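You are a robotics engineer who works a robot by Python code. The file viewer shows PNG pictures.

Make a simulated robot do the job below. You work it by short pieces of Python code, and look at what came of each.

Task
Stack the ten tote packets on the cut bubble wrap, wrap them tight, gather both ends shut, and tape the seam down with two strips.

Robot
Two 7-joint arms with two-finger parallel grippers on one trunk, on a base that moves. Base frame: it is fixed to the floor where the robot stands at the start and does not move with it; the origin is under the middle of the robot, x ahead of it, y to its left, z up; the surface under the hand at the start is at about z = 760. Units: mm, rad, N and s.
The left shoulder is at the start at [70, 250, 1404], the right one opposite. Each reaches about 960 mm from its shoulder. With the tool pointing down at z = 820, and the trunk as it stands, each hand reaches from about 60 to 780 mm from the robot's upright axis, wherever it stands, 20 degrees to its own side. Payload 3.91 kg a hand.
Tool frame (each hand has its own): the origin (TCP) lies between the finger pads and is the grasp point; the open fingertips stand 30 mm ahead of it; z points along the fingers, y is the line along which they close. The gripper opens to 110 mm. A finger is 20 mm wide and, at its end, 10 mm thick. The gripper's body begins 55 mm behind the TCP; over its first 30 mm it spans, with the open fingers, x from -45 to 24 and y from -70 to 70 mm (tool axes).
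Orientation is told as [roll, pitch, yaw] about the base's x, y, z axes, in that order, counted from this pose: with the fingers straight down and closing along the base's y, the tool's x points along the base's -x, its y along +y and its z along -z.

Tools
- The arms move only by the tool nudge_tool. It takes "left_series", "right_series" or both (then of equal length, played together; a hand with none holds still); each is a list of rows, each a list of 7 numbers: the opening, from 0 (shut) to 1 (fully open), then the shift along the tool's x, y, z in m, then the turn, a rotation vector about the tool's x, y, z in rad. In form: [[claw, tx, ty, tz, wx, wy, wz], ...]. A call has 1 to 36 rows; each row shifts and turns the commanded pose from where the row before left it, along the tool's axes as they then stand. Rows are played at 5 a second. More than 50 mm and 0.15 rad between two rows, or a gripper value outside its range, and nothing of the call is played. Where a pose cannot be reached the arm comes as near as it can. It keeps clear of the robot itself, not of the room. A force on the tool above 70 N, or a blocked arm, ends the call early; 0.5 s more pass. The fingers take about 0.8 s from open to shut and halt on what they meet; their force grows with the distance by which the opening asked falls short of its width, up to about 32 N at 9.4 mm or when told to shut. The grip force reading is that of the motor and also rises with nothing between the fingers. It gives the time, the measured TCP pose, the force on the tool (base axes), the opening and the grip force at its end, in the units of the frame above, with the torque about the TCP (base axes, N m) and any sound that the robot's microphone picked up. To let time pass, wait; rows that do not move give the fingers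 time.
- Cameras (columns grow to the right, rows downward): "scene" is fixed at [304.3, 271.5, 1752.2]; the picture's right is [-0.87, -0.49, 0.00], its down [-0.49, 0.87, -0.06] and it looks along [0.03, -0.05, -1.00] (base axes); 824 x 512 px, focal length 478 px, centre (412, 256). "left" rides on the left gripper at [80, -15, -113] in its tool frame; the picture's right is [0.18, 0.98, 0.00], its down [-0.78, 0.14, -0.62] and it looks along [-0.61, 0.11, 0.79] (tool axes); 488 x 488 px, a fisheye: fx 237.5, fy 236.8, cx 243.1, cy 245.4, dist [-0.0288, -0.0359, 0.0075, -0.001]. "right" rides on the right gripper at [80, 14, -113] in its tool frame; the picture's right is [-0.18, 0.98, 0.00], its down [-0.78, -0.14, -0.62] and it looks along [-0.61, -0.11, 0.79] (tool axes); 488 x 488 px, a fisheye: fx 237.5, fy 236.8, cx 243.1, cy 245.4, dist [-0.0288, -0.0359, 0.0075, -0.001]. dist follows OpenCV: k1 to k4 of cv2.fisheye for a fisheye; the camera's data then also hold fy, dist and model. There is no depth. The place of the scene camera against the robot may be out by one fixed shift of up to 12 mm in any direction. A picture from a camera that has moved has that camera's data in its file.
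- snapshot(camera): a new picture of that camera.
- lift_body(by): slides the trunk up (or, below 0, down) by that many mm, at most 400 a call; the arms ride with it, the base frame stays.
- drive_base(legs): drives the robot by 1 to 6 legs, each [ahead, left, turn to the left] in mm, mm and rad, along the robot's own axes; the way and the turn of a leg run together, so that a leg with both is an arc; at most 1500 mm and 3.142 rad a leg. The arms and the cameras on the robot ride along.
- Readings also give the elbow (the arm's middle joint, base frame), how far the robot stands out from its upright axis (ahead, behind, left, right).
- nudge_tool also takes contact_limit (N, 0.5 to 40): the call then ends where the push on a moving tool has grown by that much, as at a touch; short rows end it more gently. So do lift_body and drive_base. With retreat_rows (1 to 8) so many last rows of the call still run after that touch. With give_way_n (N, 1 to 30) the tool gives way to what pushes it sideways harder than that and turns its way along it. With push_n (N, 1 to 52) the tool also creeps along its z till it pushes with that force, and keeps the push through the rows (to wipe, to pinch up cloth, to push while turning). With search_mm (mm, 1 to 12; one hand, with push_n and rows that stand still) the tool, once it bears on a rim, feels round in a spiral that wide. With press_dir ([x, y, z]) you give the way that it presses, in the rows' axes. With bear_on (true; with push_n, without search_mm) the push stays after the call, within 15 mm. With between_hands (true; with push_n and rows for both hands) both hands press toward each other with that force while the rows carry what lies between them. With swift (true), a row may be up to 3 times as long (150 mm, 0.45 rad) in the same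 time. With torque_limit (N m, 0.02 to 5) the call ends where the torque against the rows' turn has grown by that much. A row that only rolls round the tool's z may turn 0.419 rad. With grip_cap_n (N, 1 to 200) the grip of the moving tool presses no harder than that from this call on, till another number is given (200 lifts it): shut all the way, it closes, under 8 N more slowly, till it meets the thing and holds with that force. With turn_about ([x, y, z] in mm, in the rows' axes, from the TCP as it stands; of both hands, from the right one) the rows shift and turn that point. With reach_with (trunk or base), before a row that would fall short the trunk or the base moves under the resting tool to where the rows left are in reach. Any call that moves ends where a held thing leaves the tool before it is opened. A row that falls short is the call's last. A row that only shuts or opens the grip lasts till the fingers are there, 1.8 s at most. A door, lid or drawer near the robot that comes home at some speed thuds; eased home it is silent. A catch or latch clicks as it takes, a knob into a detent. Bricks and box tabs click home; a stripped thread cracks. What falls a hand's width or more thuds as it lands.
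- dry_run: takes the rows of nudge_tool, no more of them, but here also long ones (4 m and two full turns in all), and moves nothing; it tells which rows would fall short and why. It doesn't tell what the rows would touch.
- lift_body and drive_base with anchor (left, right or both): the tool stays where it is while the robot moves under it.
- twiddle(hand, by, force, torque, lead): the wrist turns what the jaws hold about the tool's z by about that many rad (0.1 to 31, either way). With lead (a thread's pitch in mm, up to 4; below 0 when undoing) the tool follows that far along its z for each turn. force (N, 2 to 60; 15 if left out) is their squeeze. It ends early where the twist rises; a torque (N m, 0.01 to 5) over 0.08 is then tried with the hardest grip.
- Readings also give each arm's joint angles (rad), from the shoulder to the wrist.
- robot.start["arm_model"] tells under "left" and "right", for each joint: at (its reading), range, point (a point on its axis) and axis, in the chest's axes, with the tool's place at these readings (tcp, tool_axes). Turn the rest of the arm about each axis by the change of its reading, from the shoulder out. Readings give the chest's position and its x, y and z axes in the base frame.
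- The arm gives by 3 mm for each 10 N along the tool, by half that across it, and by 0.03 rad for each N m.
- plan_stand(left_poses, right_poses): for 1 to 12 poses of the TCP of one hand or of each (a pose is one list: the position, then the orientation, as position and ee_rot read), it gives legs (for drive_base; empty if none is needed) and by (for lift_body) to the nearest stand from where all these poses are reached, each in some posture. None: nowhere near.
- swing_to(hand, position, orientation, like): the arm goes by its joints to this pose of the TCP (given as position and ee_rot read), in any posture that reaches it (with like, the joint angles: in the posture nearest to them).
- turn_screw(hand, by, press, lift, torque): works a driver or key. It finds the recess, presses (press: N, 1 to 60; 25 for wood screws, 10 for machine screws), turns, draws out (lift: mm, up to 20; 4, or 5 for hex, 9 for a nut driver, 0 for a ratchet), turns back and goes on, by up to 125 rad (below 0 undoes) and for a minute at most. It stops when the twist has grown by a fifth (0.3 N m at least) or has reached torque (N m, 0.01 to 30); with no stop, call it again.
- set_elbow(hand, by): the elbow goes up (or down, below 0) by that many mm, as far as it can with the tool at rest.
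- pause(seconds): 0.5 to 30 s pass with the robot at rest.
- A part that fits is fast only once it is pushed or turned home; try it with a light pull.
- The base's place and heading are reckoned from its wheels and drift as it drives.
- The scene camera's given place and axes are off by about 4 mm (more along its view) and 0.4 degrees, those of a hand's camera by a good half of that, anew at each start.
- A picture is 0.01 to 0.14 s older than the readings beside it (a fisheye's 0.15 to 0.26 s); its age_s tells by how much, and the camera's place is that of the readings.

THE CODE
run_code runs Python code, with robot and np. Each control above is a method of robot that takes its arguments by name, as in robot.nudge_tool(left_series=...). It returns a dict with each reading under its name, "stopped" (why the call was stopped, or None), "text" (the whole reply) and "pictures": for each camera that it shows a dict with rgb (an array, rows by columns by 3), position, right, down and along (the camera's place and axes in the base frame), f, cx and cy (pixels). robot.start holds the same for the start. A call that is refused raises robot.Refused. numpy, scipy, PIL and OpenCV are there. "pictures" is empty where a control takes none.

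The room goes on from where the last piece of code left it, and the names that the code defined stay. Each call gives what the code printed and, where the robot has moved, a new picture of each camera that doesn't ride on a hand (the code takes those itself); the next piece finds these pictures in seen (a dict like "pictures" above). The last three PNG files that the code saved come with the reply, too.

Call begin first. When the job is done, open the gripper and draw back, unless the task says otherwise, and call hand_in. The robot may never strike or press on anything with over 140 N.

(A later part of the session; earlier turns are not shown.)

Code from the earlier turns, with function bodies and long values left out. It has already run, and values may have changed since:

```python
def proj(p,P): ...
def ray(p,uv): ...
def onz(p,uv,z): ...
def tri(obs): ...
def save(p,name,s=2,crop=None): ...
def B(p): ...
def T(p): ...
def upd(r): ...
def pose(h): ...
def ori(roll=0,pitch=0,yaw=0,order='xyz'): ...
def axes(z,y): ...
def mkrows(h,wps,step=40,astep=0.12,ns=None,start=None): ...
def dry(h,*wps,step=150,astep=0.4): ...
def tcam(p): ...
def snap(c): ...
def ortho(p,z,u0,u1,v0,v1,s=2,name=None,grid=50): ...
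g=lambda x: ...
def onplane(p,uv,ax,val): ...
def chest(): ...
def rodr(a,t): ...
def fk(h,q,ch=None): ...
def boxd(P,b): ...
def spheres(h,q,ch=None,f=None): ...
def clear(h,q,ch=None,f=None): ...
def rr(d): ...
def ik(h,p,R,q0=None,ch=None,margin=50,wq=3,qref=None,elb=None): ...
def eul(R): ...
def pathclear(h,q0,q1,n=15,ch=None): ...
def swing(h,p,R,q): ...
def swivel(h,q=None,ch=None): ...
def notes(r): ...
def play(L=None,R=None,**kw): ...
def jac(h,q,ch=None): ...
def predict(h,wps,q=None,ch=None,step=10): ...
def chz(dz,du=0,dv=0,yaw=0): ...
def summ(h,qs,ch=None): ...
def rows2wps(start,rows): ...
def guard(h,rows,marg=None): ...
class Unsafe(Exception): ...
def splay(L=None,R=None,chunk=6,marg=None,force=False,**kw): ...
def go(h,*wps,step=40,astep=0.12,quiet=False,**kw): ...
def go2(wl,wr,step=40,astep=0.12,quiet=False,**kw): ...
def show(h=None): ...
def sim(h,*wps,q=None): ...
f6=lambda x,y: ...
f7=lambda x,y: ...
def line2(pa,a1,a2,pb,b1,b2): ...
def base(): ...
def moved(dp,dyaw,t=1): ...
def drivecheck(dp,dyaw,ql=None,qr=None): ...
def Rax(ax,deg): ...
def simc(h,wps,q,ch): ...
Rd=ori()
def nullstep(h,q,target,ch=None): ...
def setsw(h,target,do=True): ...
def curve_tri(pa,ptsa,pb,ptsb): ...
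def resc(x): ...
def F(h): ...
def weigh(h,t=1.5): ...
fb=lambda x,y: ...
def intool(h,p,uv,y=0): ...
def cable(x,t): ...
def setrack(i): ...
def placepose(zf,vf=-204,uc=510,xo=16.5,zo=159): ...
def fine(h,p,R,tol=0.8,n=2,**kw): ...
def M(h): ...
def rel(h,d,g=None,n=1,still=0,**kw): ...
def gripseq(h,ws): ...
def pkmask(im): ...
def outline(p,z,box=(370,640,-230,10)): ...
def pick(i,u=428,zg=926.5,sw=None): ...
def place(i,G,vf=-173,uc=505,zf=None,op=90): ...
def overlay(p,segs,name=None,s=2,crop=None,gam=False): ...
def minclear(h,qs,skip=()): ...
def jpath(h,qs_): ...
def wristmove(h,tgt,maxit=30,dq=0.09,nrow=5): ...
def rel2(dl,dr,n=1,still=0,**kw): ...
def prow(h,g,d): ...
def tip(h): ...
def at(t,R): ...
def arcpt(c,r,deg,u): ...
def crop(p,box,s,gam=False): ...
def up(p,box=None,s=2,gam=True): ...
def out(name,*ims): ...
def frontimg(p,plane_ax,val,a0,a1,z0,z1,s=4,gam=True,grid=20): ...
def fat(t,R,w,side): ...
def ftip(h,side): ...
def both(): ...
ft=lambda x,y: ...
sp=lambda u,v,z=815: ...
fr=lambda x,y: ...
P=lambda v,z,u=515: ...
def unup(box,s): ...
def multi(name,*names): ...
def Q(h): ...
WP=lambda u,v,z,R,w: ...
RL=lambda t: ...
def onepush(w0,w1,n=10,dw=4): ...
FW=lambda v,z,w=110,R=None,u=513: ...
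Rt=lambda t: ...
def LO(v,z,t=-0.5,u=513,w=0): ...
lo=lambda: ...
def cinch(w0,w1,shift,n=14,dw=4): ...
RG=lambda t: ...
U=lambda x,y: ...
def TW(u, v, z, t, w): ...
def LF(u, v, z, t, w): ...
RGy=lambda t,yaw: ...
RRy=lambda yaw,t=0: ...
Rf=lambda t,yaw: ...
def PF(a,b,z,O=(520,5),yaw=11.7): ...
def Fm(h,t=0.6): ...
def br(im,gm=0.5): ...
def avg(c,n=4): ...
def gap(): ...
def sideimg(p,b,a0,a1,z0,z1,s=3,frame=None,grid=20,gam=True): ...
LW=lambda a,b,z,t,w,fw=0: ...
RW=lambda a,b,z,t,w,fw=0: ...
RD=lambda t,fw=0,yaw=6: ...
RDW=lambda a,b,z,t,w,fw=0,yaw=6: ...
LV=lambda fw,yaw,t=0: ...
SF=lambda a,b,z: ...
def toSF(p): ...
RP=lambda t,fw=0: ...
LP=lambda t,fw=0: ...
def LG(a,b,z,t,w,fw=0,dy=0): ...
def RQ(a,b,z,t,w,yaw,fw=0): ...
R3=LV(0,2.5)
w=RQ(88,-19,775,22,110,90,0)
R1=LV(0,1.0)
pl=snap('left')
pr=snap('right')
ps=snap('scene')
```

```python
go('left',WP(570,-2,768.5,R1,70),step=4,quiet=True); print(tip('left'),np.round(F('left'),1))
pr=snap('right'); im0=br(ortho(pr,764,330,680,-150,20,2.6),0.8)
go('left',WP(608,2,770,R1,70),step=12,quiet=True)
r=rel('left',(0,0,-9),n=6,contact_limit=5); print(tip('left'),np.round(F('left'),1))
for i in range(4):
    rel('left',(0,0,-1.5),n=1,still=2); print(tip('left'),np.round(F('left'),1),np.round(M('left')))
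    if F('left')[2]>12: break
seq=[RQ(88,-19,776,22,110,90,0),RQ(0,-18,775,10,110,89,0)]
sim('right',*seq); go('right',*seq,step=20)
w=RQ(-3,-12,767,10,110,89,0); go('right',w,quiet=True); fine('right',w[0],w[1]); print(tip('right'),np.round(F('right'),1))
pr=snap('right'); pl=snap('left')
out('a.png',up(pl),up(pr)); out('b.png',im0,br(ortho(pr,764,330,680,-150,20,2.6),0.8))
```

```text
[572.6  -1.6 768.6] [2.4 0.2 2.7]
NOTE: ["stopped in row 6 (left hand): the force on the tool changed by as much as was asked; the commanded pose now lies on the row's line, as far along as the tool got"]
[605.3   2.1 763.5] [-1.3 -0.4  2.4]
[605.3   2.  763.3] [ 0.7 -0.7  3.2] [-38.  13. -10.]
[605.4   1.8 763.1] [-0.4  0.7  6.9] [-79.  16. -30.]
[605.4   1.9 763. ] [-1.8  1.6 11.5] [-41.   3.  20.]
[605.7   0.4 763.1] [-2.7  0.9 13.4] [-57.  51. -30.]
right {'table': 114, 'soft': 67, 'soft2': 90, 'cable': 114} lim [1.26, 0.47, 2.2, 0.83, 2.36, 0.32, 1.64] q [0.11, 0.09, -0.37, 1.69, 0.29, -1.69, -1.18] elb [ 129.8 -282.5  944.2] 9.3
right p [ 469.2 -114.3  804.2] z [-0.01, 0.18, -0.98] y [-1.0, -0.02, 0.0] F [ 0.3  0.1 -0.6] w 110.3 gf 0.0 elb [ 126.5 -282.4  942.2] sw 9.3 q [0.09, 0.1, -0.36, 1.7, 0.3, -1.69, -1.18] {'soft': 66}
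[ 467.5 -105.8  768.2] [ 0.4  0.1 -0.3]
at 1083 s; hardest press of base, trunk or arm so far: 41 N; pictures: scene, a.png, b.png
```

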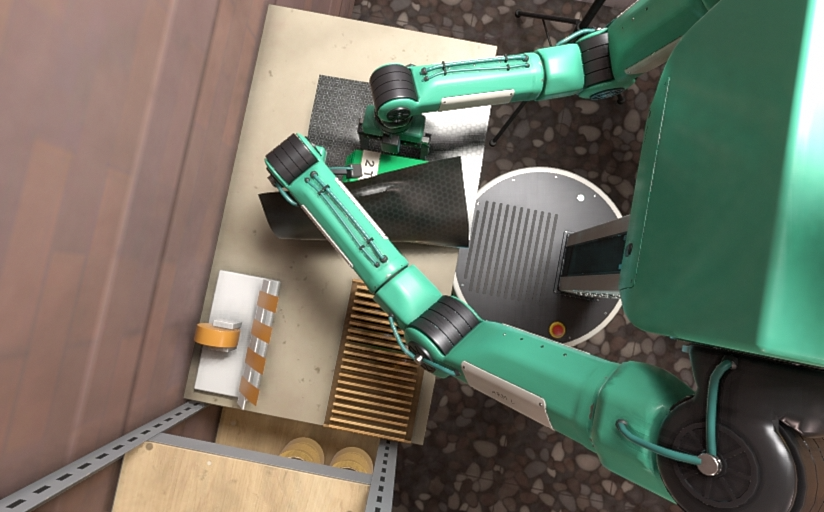

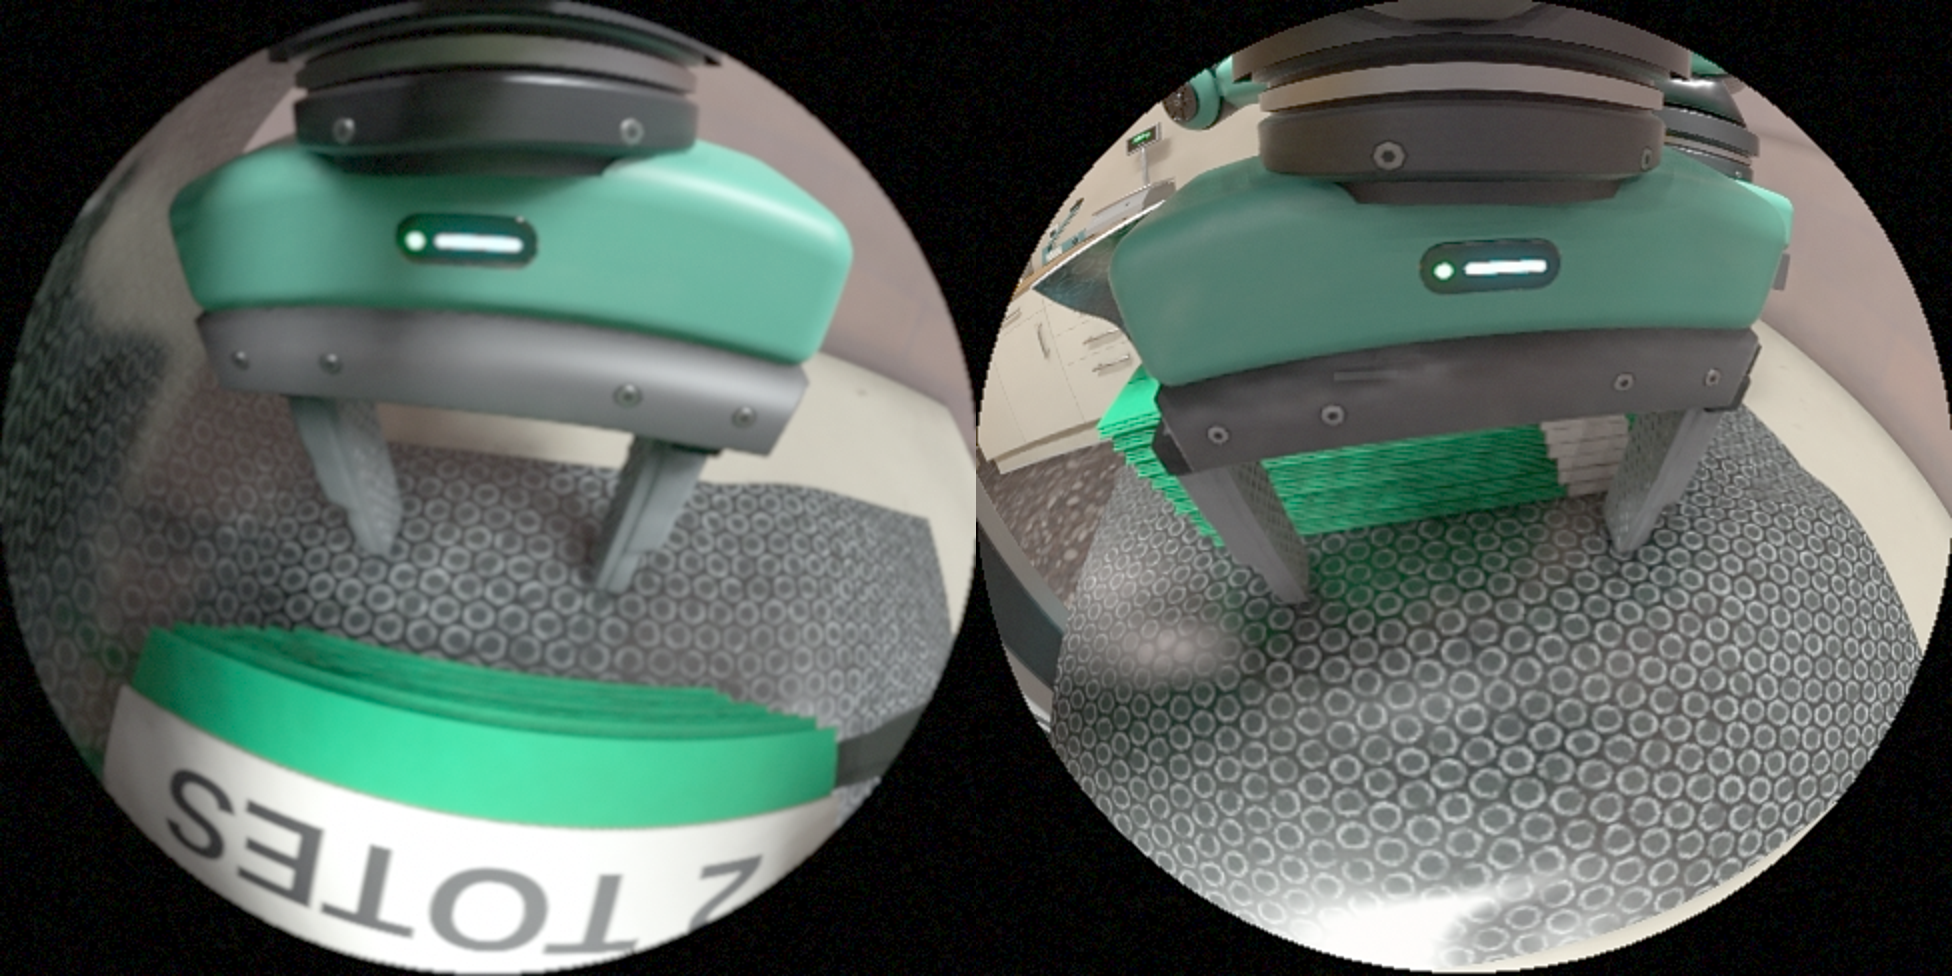

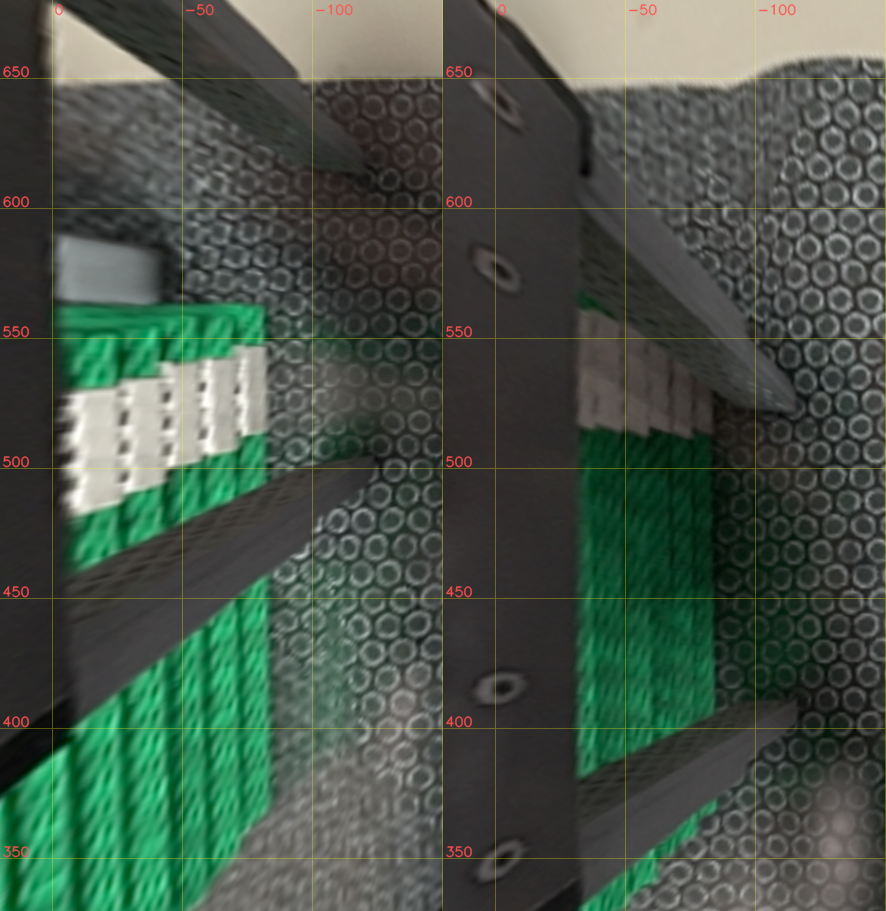

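```python
imL0=br(ortho(pl,764,520,700,-120,120,3),0.7)
for b in (-1,7,14):
    w=RQ(-3,b,767,10,110,89,0); go('right',w,step=4,quiet=True); print(tip('right'),np.round(F('right'),1),np.round(F('left'),1))
pr=snap('right'); pl=snap('left'); ps=snap('scene')
out('a.png',imL0,br(ortho(pl,764,520,700,-120,120,3),0.7)); out('b.png',ortho(ps,763,250,800,-330,170,1.7),br(ortho(pr,764,330,680,-150,20,2.6),0.8))
```

```text
[467.  -93.6 766.4] [-0.5  0.6  0.5] [-2.2 -0.4 12.6]
[467.5 -84.6 765.7] [-0.4 -1.4  0.5] [-1.1  0.8 14. ]
[467.5 -79.7 767.3] [-1.  -0.8 -0.6] [-0.7  0.  13.4]
at 1085 s; hardest press of base, trunk or arm so far: 41 N; pictures: scene, a.png, b.png
```

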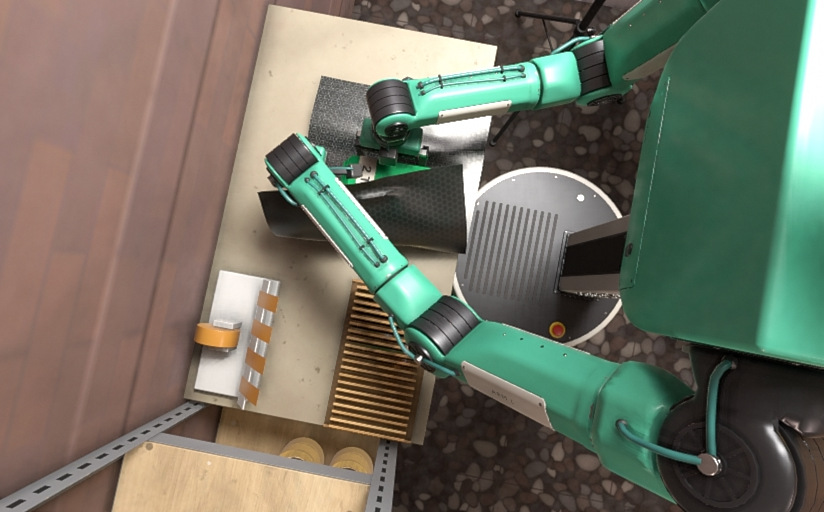

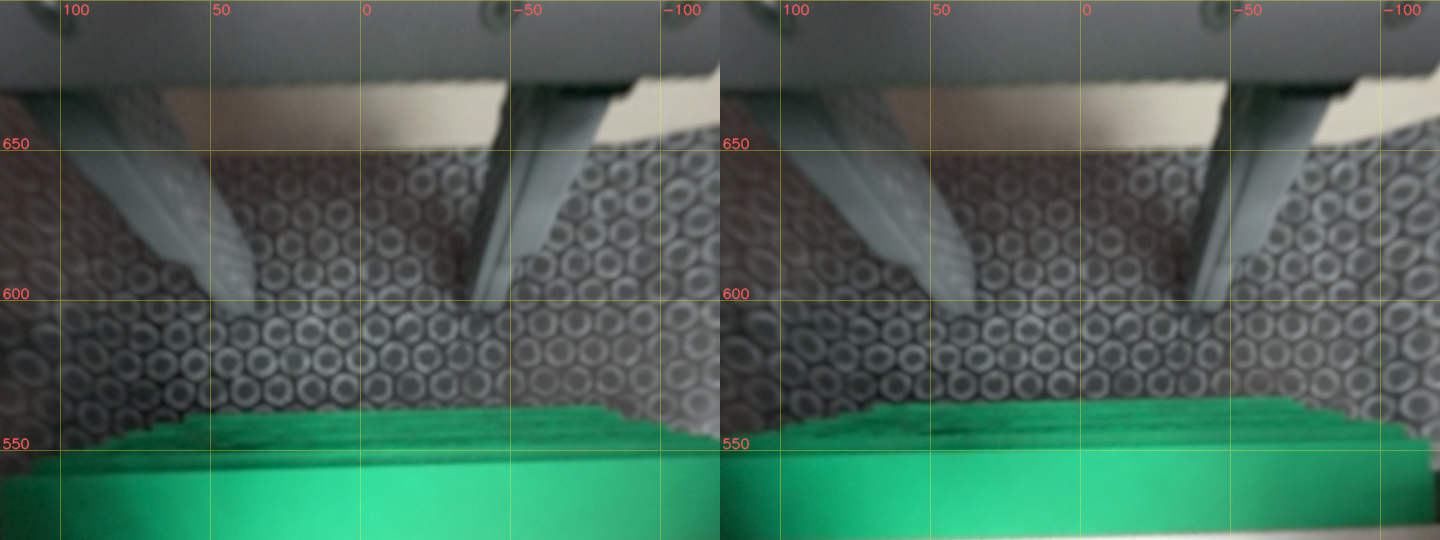

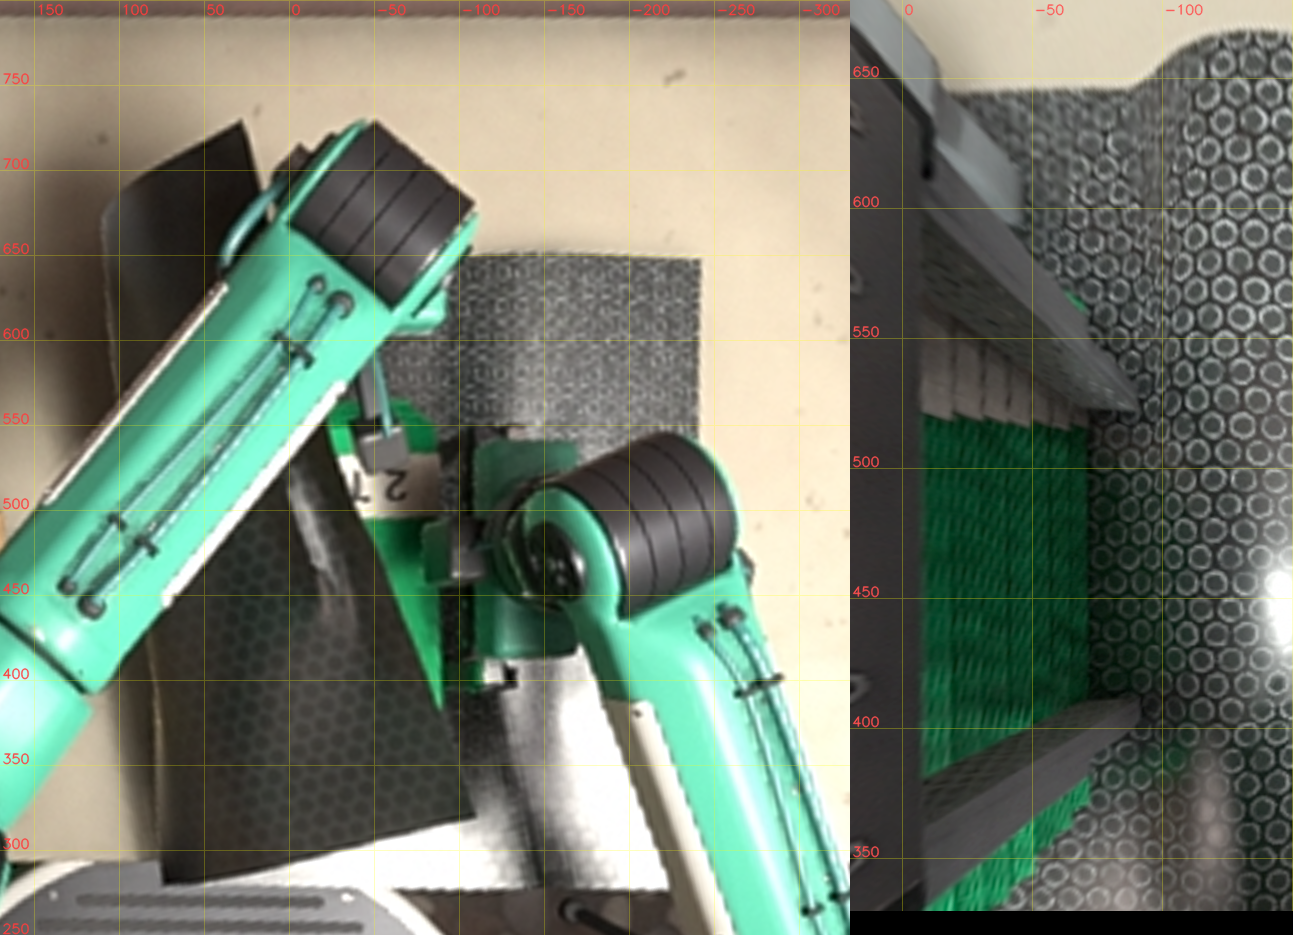

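```python
go('right',RQ(-3,-15,772,10,110,89,0),RQ(-5,-35,850,12,70,80,0),step=25,quiet=True)
seq=[WP(605,0,800,R1,70),WP(600,0,885,LV(4,1),70),WP(580,18,898,LV(8,1),70),WP(570,34,902,LV(10,1),70)]
sim('left',*seq)
go('left',*seq,step=15)
pr=snap('right'); pl=snap('left'); ps=snap('scene')
out('a.png',up(pl),up(pr))
```

```text
left {'rack': 118, 'divid': 118} lim [1.7, 0.38, 1.77, 0.88, 2.44, 0.2, 2.18] q [0.55, 0.14, -0.78, 1.63, 0.37, -1.8, 0.82] elb [ 289.   290.9 1008.7] 29.6
left p [564.2  33.2 925.8] z [0.16, 0.01, -0.99] y [-0.02, 1.0, 0.01] F [-0.6  1.1  0.6] w 70.0 gf 0.1 elb [ 289.1  291.4 1008.4] sw 29.3 q [0.55, 0.14, -0.78, 1.64, 0.36, -1.81, 0.82] {}
at 1092 s; hardest press of base, trunk or arm so far: 41 N; pictures: scene, a.png
```

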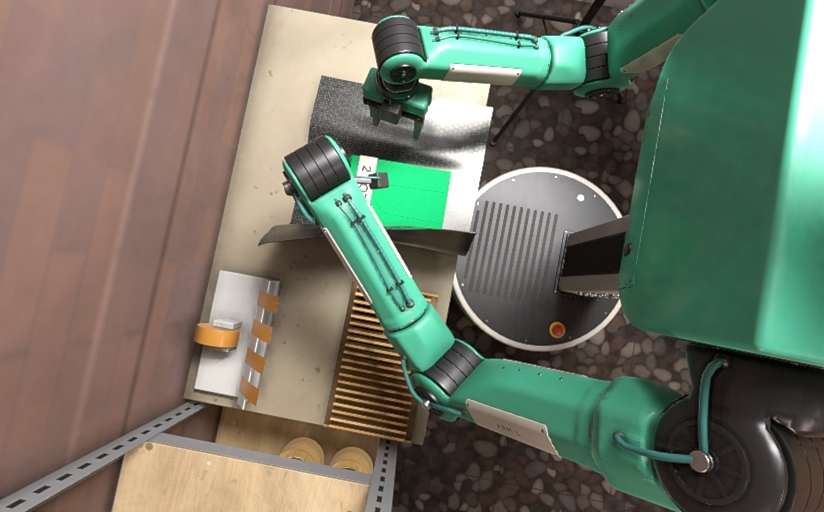

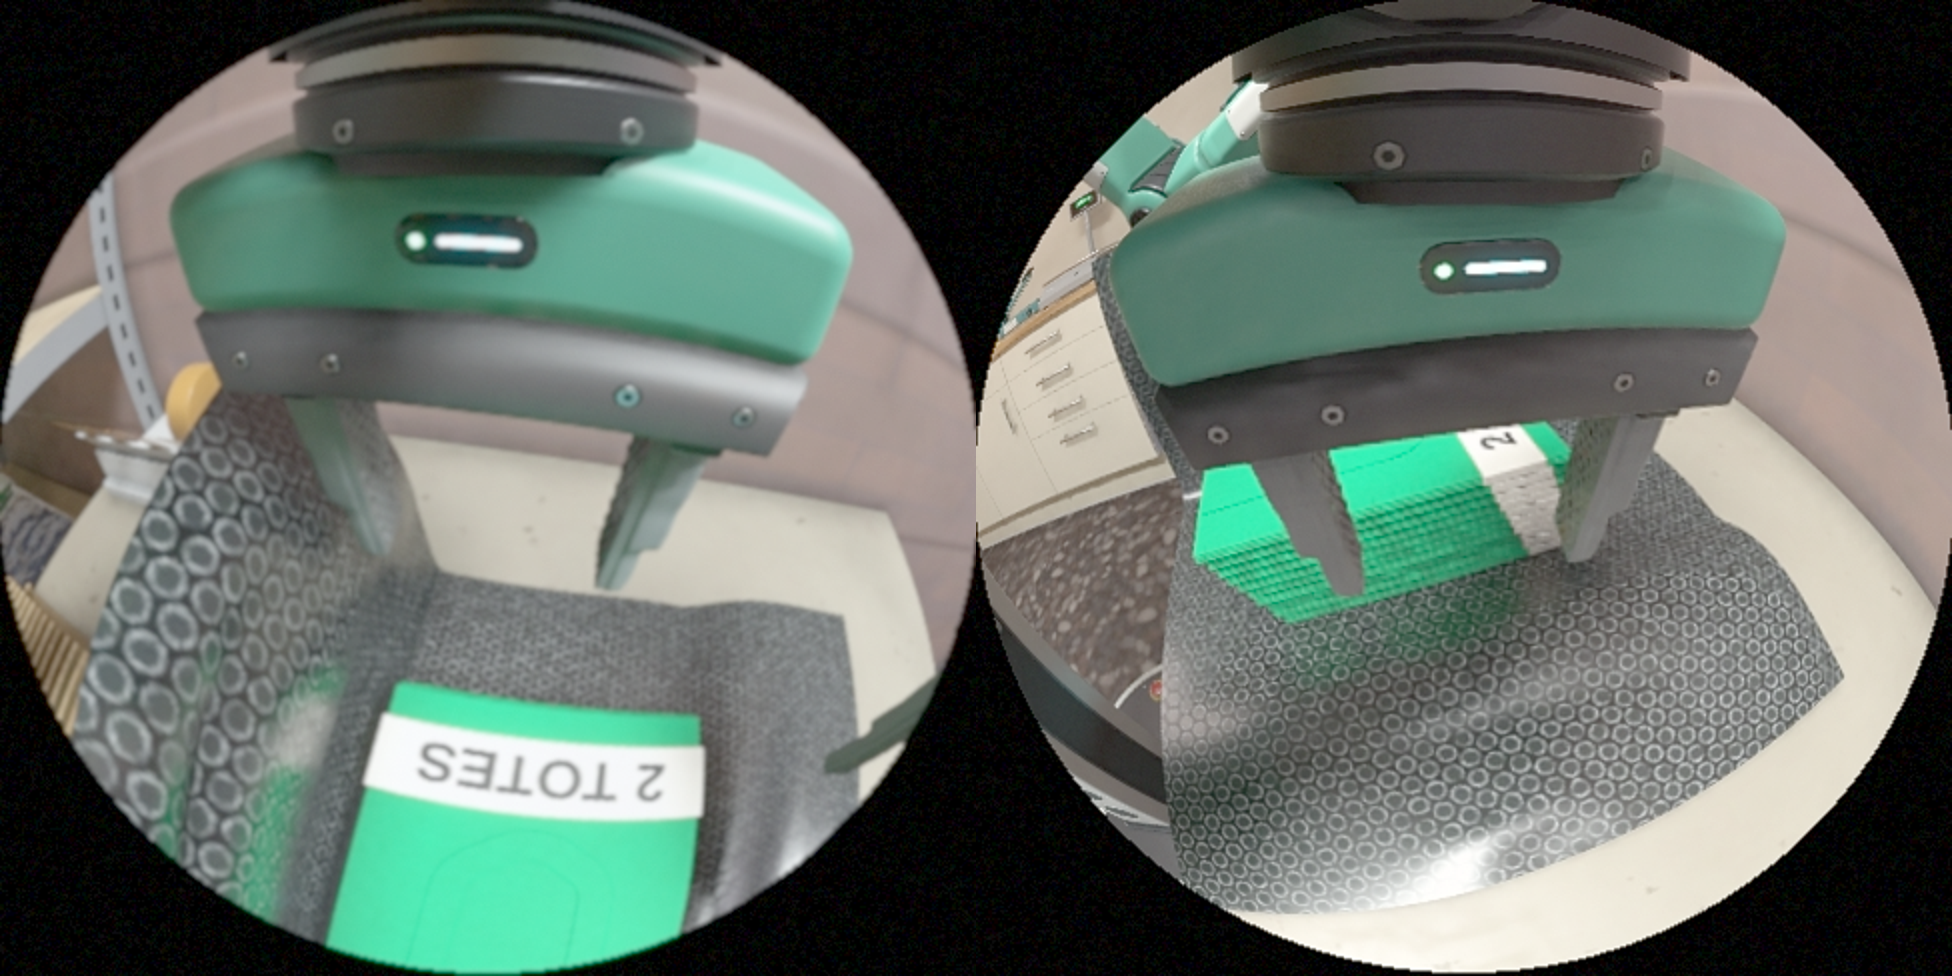

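```python
im=ortho(ps,831,250,700,-150,150,2)
RV=lambda fw,yaw,t=0: Rax('z',yaw)@Rax('y',-fw)@Rax('x',t)@Rd
seq=[WP(400,-110,860,RV(5,40,8),70),WP(328,-60,850,RV(5,10,4),70),WP(324,-6,845,RV(3,0,0),70),WP(324,-5,769,RV(0,0,0),70),WP(400,-5,769,RV(0,0,0),70)]
for i in (1,2,3,4,5): sim('right',*seq[:i])
for s_ in seq[:3]: go('right',s_,quiet=True)
show('right')
pr=snap('right'); out('a.png',up(pr),im)
```

```text
right {'soft': 68, 'soft2': 91} lim [1.09, 0.28, 2.29, 0.48, 2.53, 0.02, 1.96] q [-0.06, -0.13, -0.21, 2.04, 0.03, -1.99, -0.49] elb [  64.  -197.7  942.2] -9.8
right {'soft': 68, 'soft2': 87} lim [0.8, 0.11, 2.22, 0.36, 2.53, 0.02, 1.96] q [-0.35, -0.29, -0.35, 2.15, -0.33, -1.79, -0.04] elb [ -42.8 -130.   974.6] -30.2
right {'soft': 68, 'soft2': 87} lim [0.79, -0.01, 2.11, 0.36, 2.32, 0.02, 1.96] q [-0.36, -0.41, -0.45, 2.03, -0.54, -1.76, 0.19] elb [-42.2 -85.3 992.6] -38.7
right {'soft': 68, 'soft2': 87} lim [0.79, -0.01, 2.11, 0.36, 2.32, 0.02, 1.96] q [-0.34, -0.38, -0.37, 1.84, -0.47, -1.63, 0.22] elb [-35.2 -95.9 985.5] -39.1
right {'soft': 68, 'soft2': 87} lim [0.79, -0.01, 2.11, 0.36, 2.32, 0.02, 1.96] q [-0.14, -0.41, -0.28, 1.69, -0.43, -1.66, 0.2] elb [ 39.1 -87.5 975.3] -33.3
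Traceback (most recent call last):
  File "code247", line 5, in <module>
    for s_ in seq[:3]: go('right',s_,quiet=True)
                       ~~^^^^^^^^^^^^^^^^^^^^^^^
  File "code17", line 39, in go
    r=splay(L=rows,**kw) if h=='left' else splay(R=rows,**kw)
                                           ~~~~~^^^^^^^^^^^^^
  File "code17", line 32, in splay
    if bad: raise Unsafe(f'{h} at row {i}/{n}: {bad}')
            ^^^^^^^^^^^^^^^^^^^^^^^^^^^^^^^^^^^^^^^^^^
Unsafe: right at row 0/7: {'lim': [1.09, 0.28, 2.29, 0.48, 2.53, 0.02, 1.96]}
at 1092 s; hardest press of base, trunk or arm so far: 41 N; pictures: none, as the robot has not moved
```

```python
seq=[WP(420,-115,855,RV(14,55,8),70),WP(370,-95,855,RV(16,25,5),70),WP(326,-50,852,RV(14,8,2),70),WP(322,-6,845,RV(8,0,0),70)]
for s_ in seq: go('right',s_)
pr=snap('right'); out('a.png',up(pr),im)
```

```text
right p [ 419.7 -122.5  881.7] z [0.02, 0.27, -0.96] y [-0.83, 0.54, 0.13] F [ 0.  -0.9 -0.2] w 70.2 gf 0.0 elb [  71.7 -228.7  937.4] sw -4.4 q [-0.05, -0.05, -0.18, 2.02, 0.22, -1.9, -0.73] {'soft': 71}
right p [ 364.5 -100.3  883.4] z [0.21, 0.2, -0.96] y [-0.44, 0.89, 0.09] F [0.1 0.5 0.1] w 70.2 gf 0.1 elb [ -30.8 -180.1  955.6] sw -18.6 q [-0.31, -0.17, -0.24, 2.2, -0.06, -1.68, -0.3] {'soft': 72, 'soft2': 77}
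right p [316.7 -51.7 881.9] z [0.24, 0.07, -0.97] y [-0.15, 0.99, 0.03] F [-0.3  0.2 -0.6] w 70.2 gf 0.1 elb [ -66.7 -187.2  966.7] sw -24.8 q [-0.4, -0.14, -0.5, 2.2, -0.33, -1.64, 0.18] {'soft': 72, 'soft2': 62}
right p [317.2  -6.6 875.9] z [0.14, 0.0, -0.99] y [-0.0, 1.0, 0.0] F [ 0.1 -0.9  0. ] w 70.2 gf 0.1 elb [  -9.5 -193.5  951.5] sw -17.7 q [-0.24, -0.11, -0.66, 2.07, -0.33, -1.82, 0.52] {'soft': 71, 'soft2': 77}
at 1099 s; hardest press of base, trunk or arm so far: 41 N; pictures: scene, a.png
```

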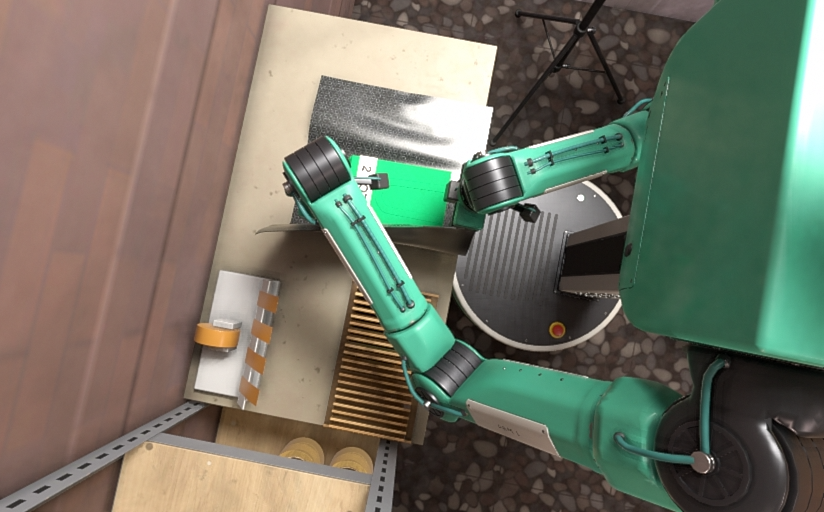

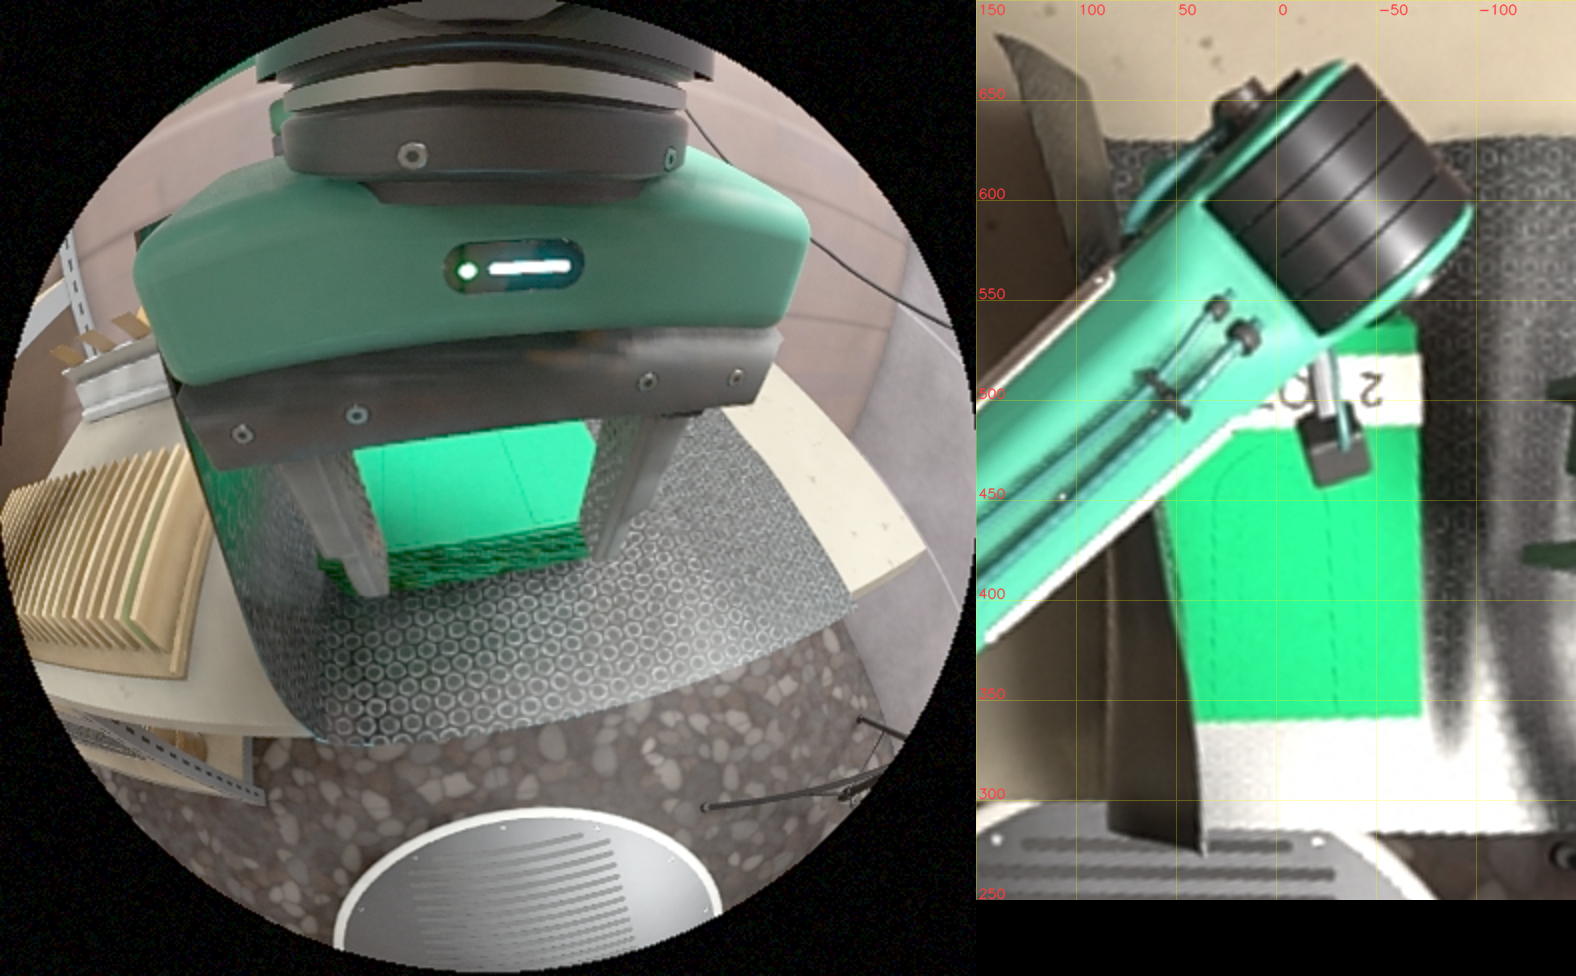

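```python
R0r=RV(0,0,0)
go('right',WP(324,-4,810,RV(3,0,0),70),WP(325,-3,768,R0r,70),step=20,quiet=True); fine('right',WP(325,-3,768,R0r,70)[0],R0r); print(tip('right'),np.round(F('right'),1))
for u in (345,362):
    go('right',WP(u,-3,768,R0r,70),step=5,quiet=True); print(tip('right'),np.round(F('right'),1))
pr=snap('right'); pl=snap('left'); ps=snap('scene')
out('a.png',up(pl),up(pr)); out('b.png',ortho(ps,763,250,800,-330,170,1.7),br(ortho(pl,831,450,680,-120,120,3),0.9))
```

```text
[324.8  -3.9 766.8] [0.1 0.7 0.4]
[344.   -1.8 769.2] [-1.4 -0.1 -0.6]
[362.3  -1.9 768.9] [ 0.4 -0.  -0.4]
at 1105 s; hardest press of base, trunk or arm so far: 41 N; pictures: scene, a.png, b.png
```

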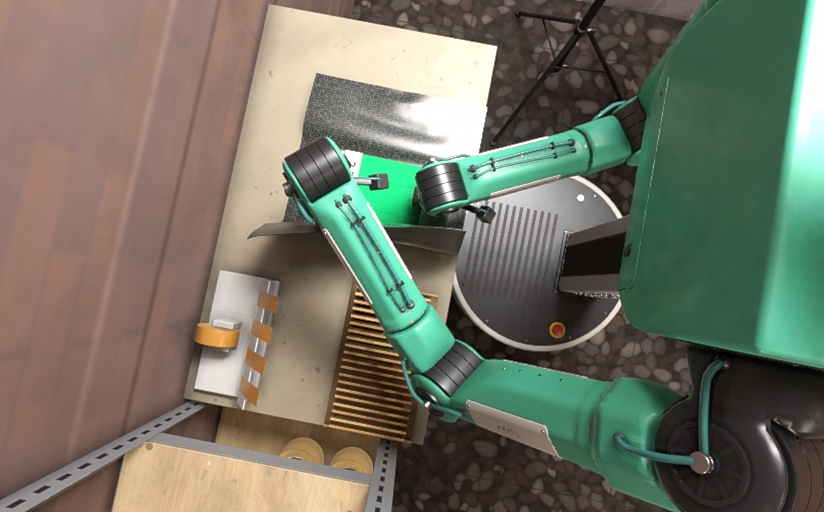

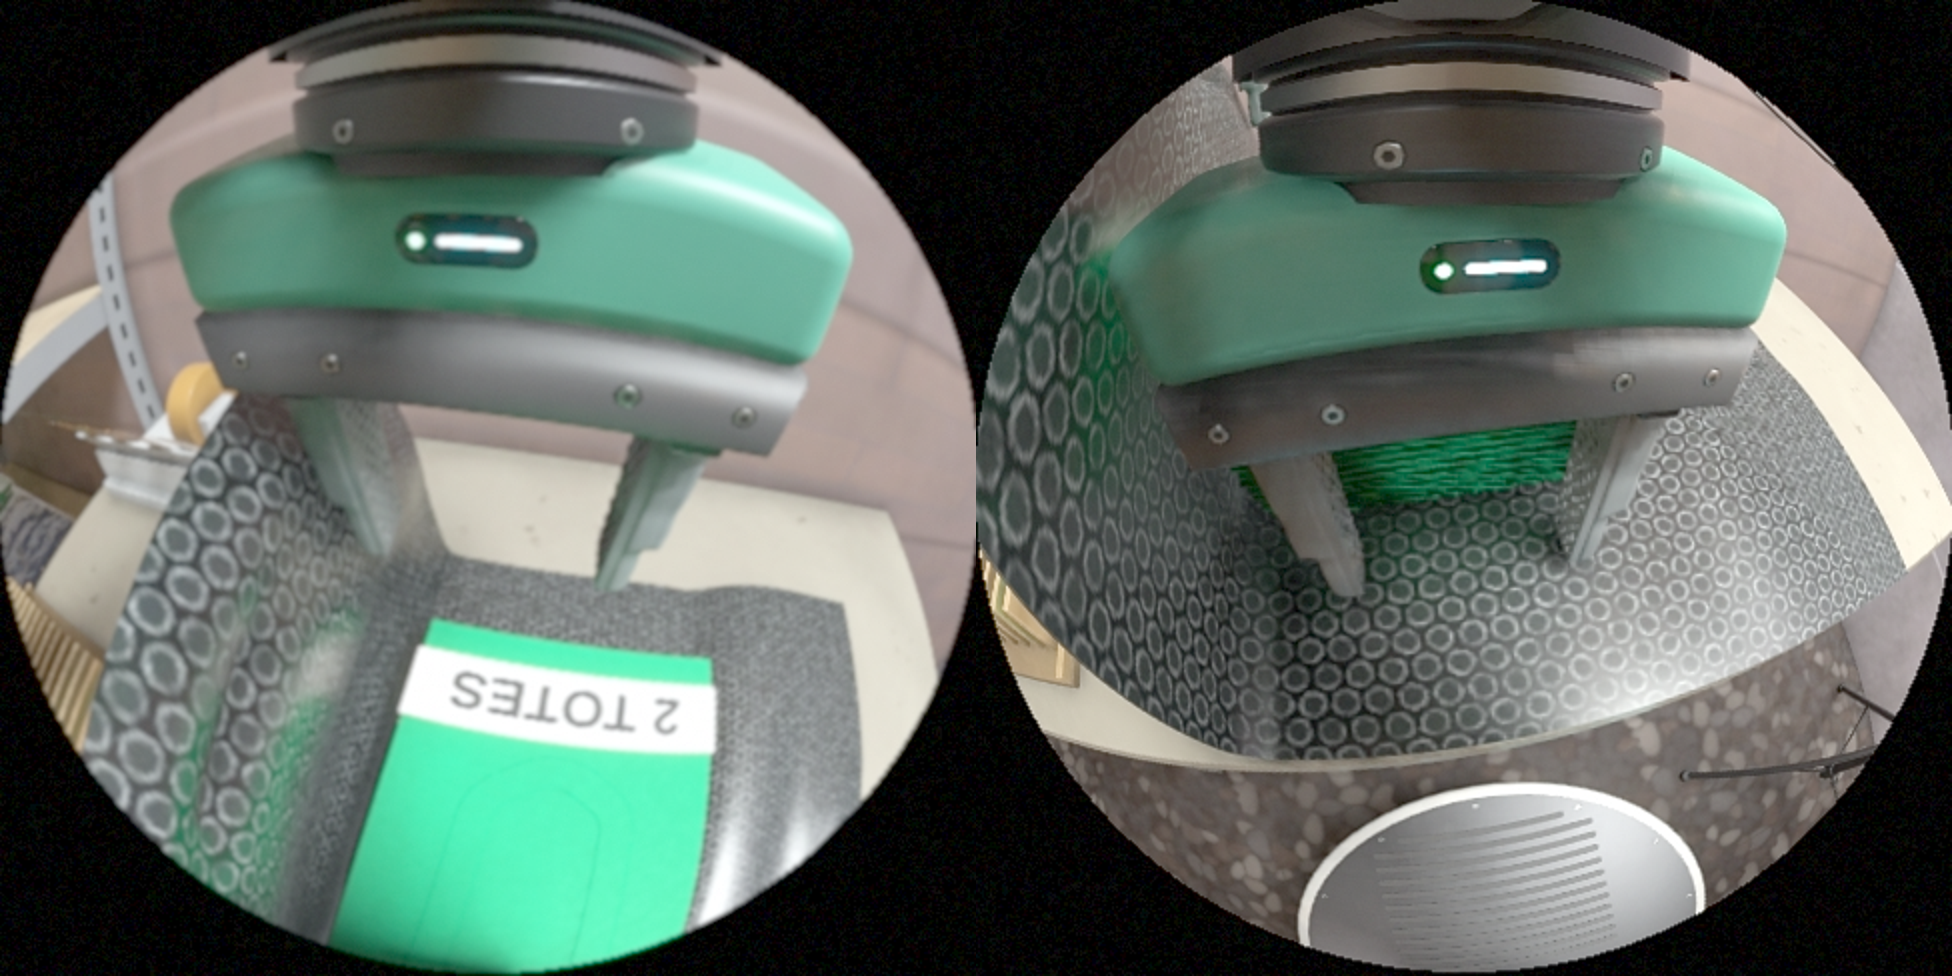

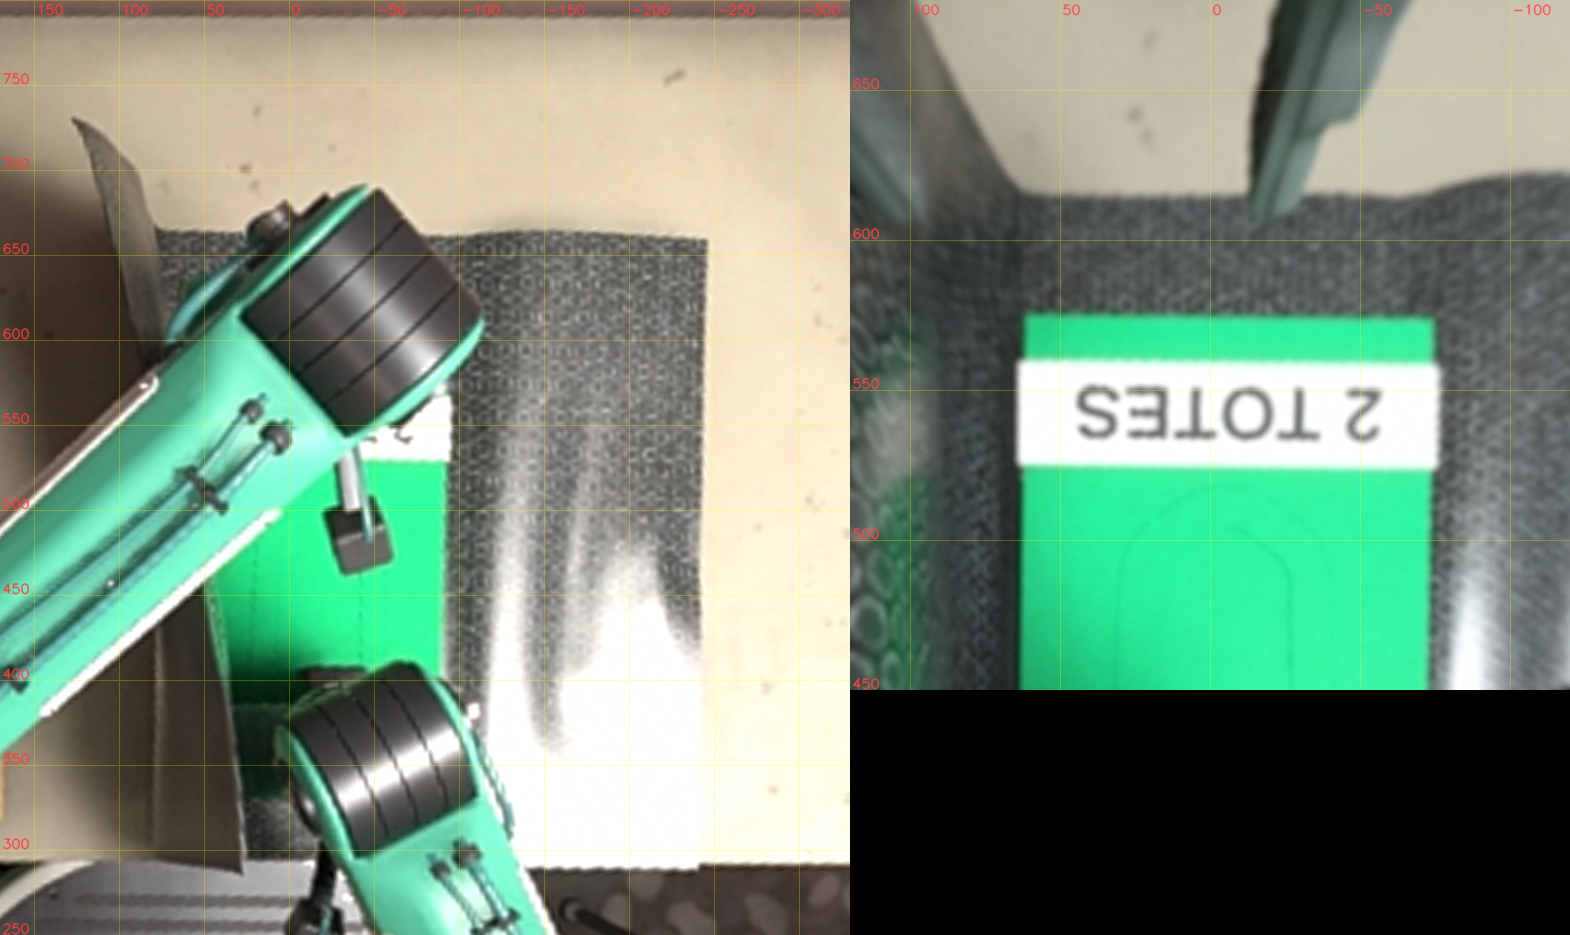

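```python
R0l=LV(0,0)
go('left',WP(600,-20,898,LV(8,0),70),WP(618,-62,895,LV(6,0),70),step=15)
pl=snap('left'); ps=snap('scene')
out('a.png',up(pl),ortho(ps,930,250,800,-250,250,1.7))
```

```text
left p [614.3 -63.  924.5] z [0.11, -0.0, -0.99] y [0.0, 1.0, -0.0] F [-0.2 -0.2  0.5] w 70.0 gf 0.1 elb [ 337.1  194.6 1044.4] sw 26.0 q [0.7, -0.1, -0.8, 1.26, 0.36, -1.74, 0.8] {}
at 1108 s; hardest press of base, trunk or arm so far: 41 N; pictures: scene, a.png
```

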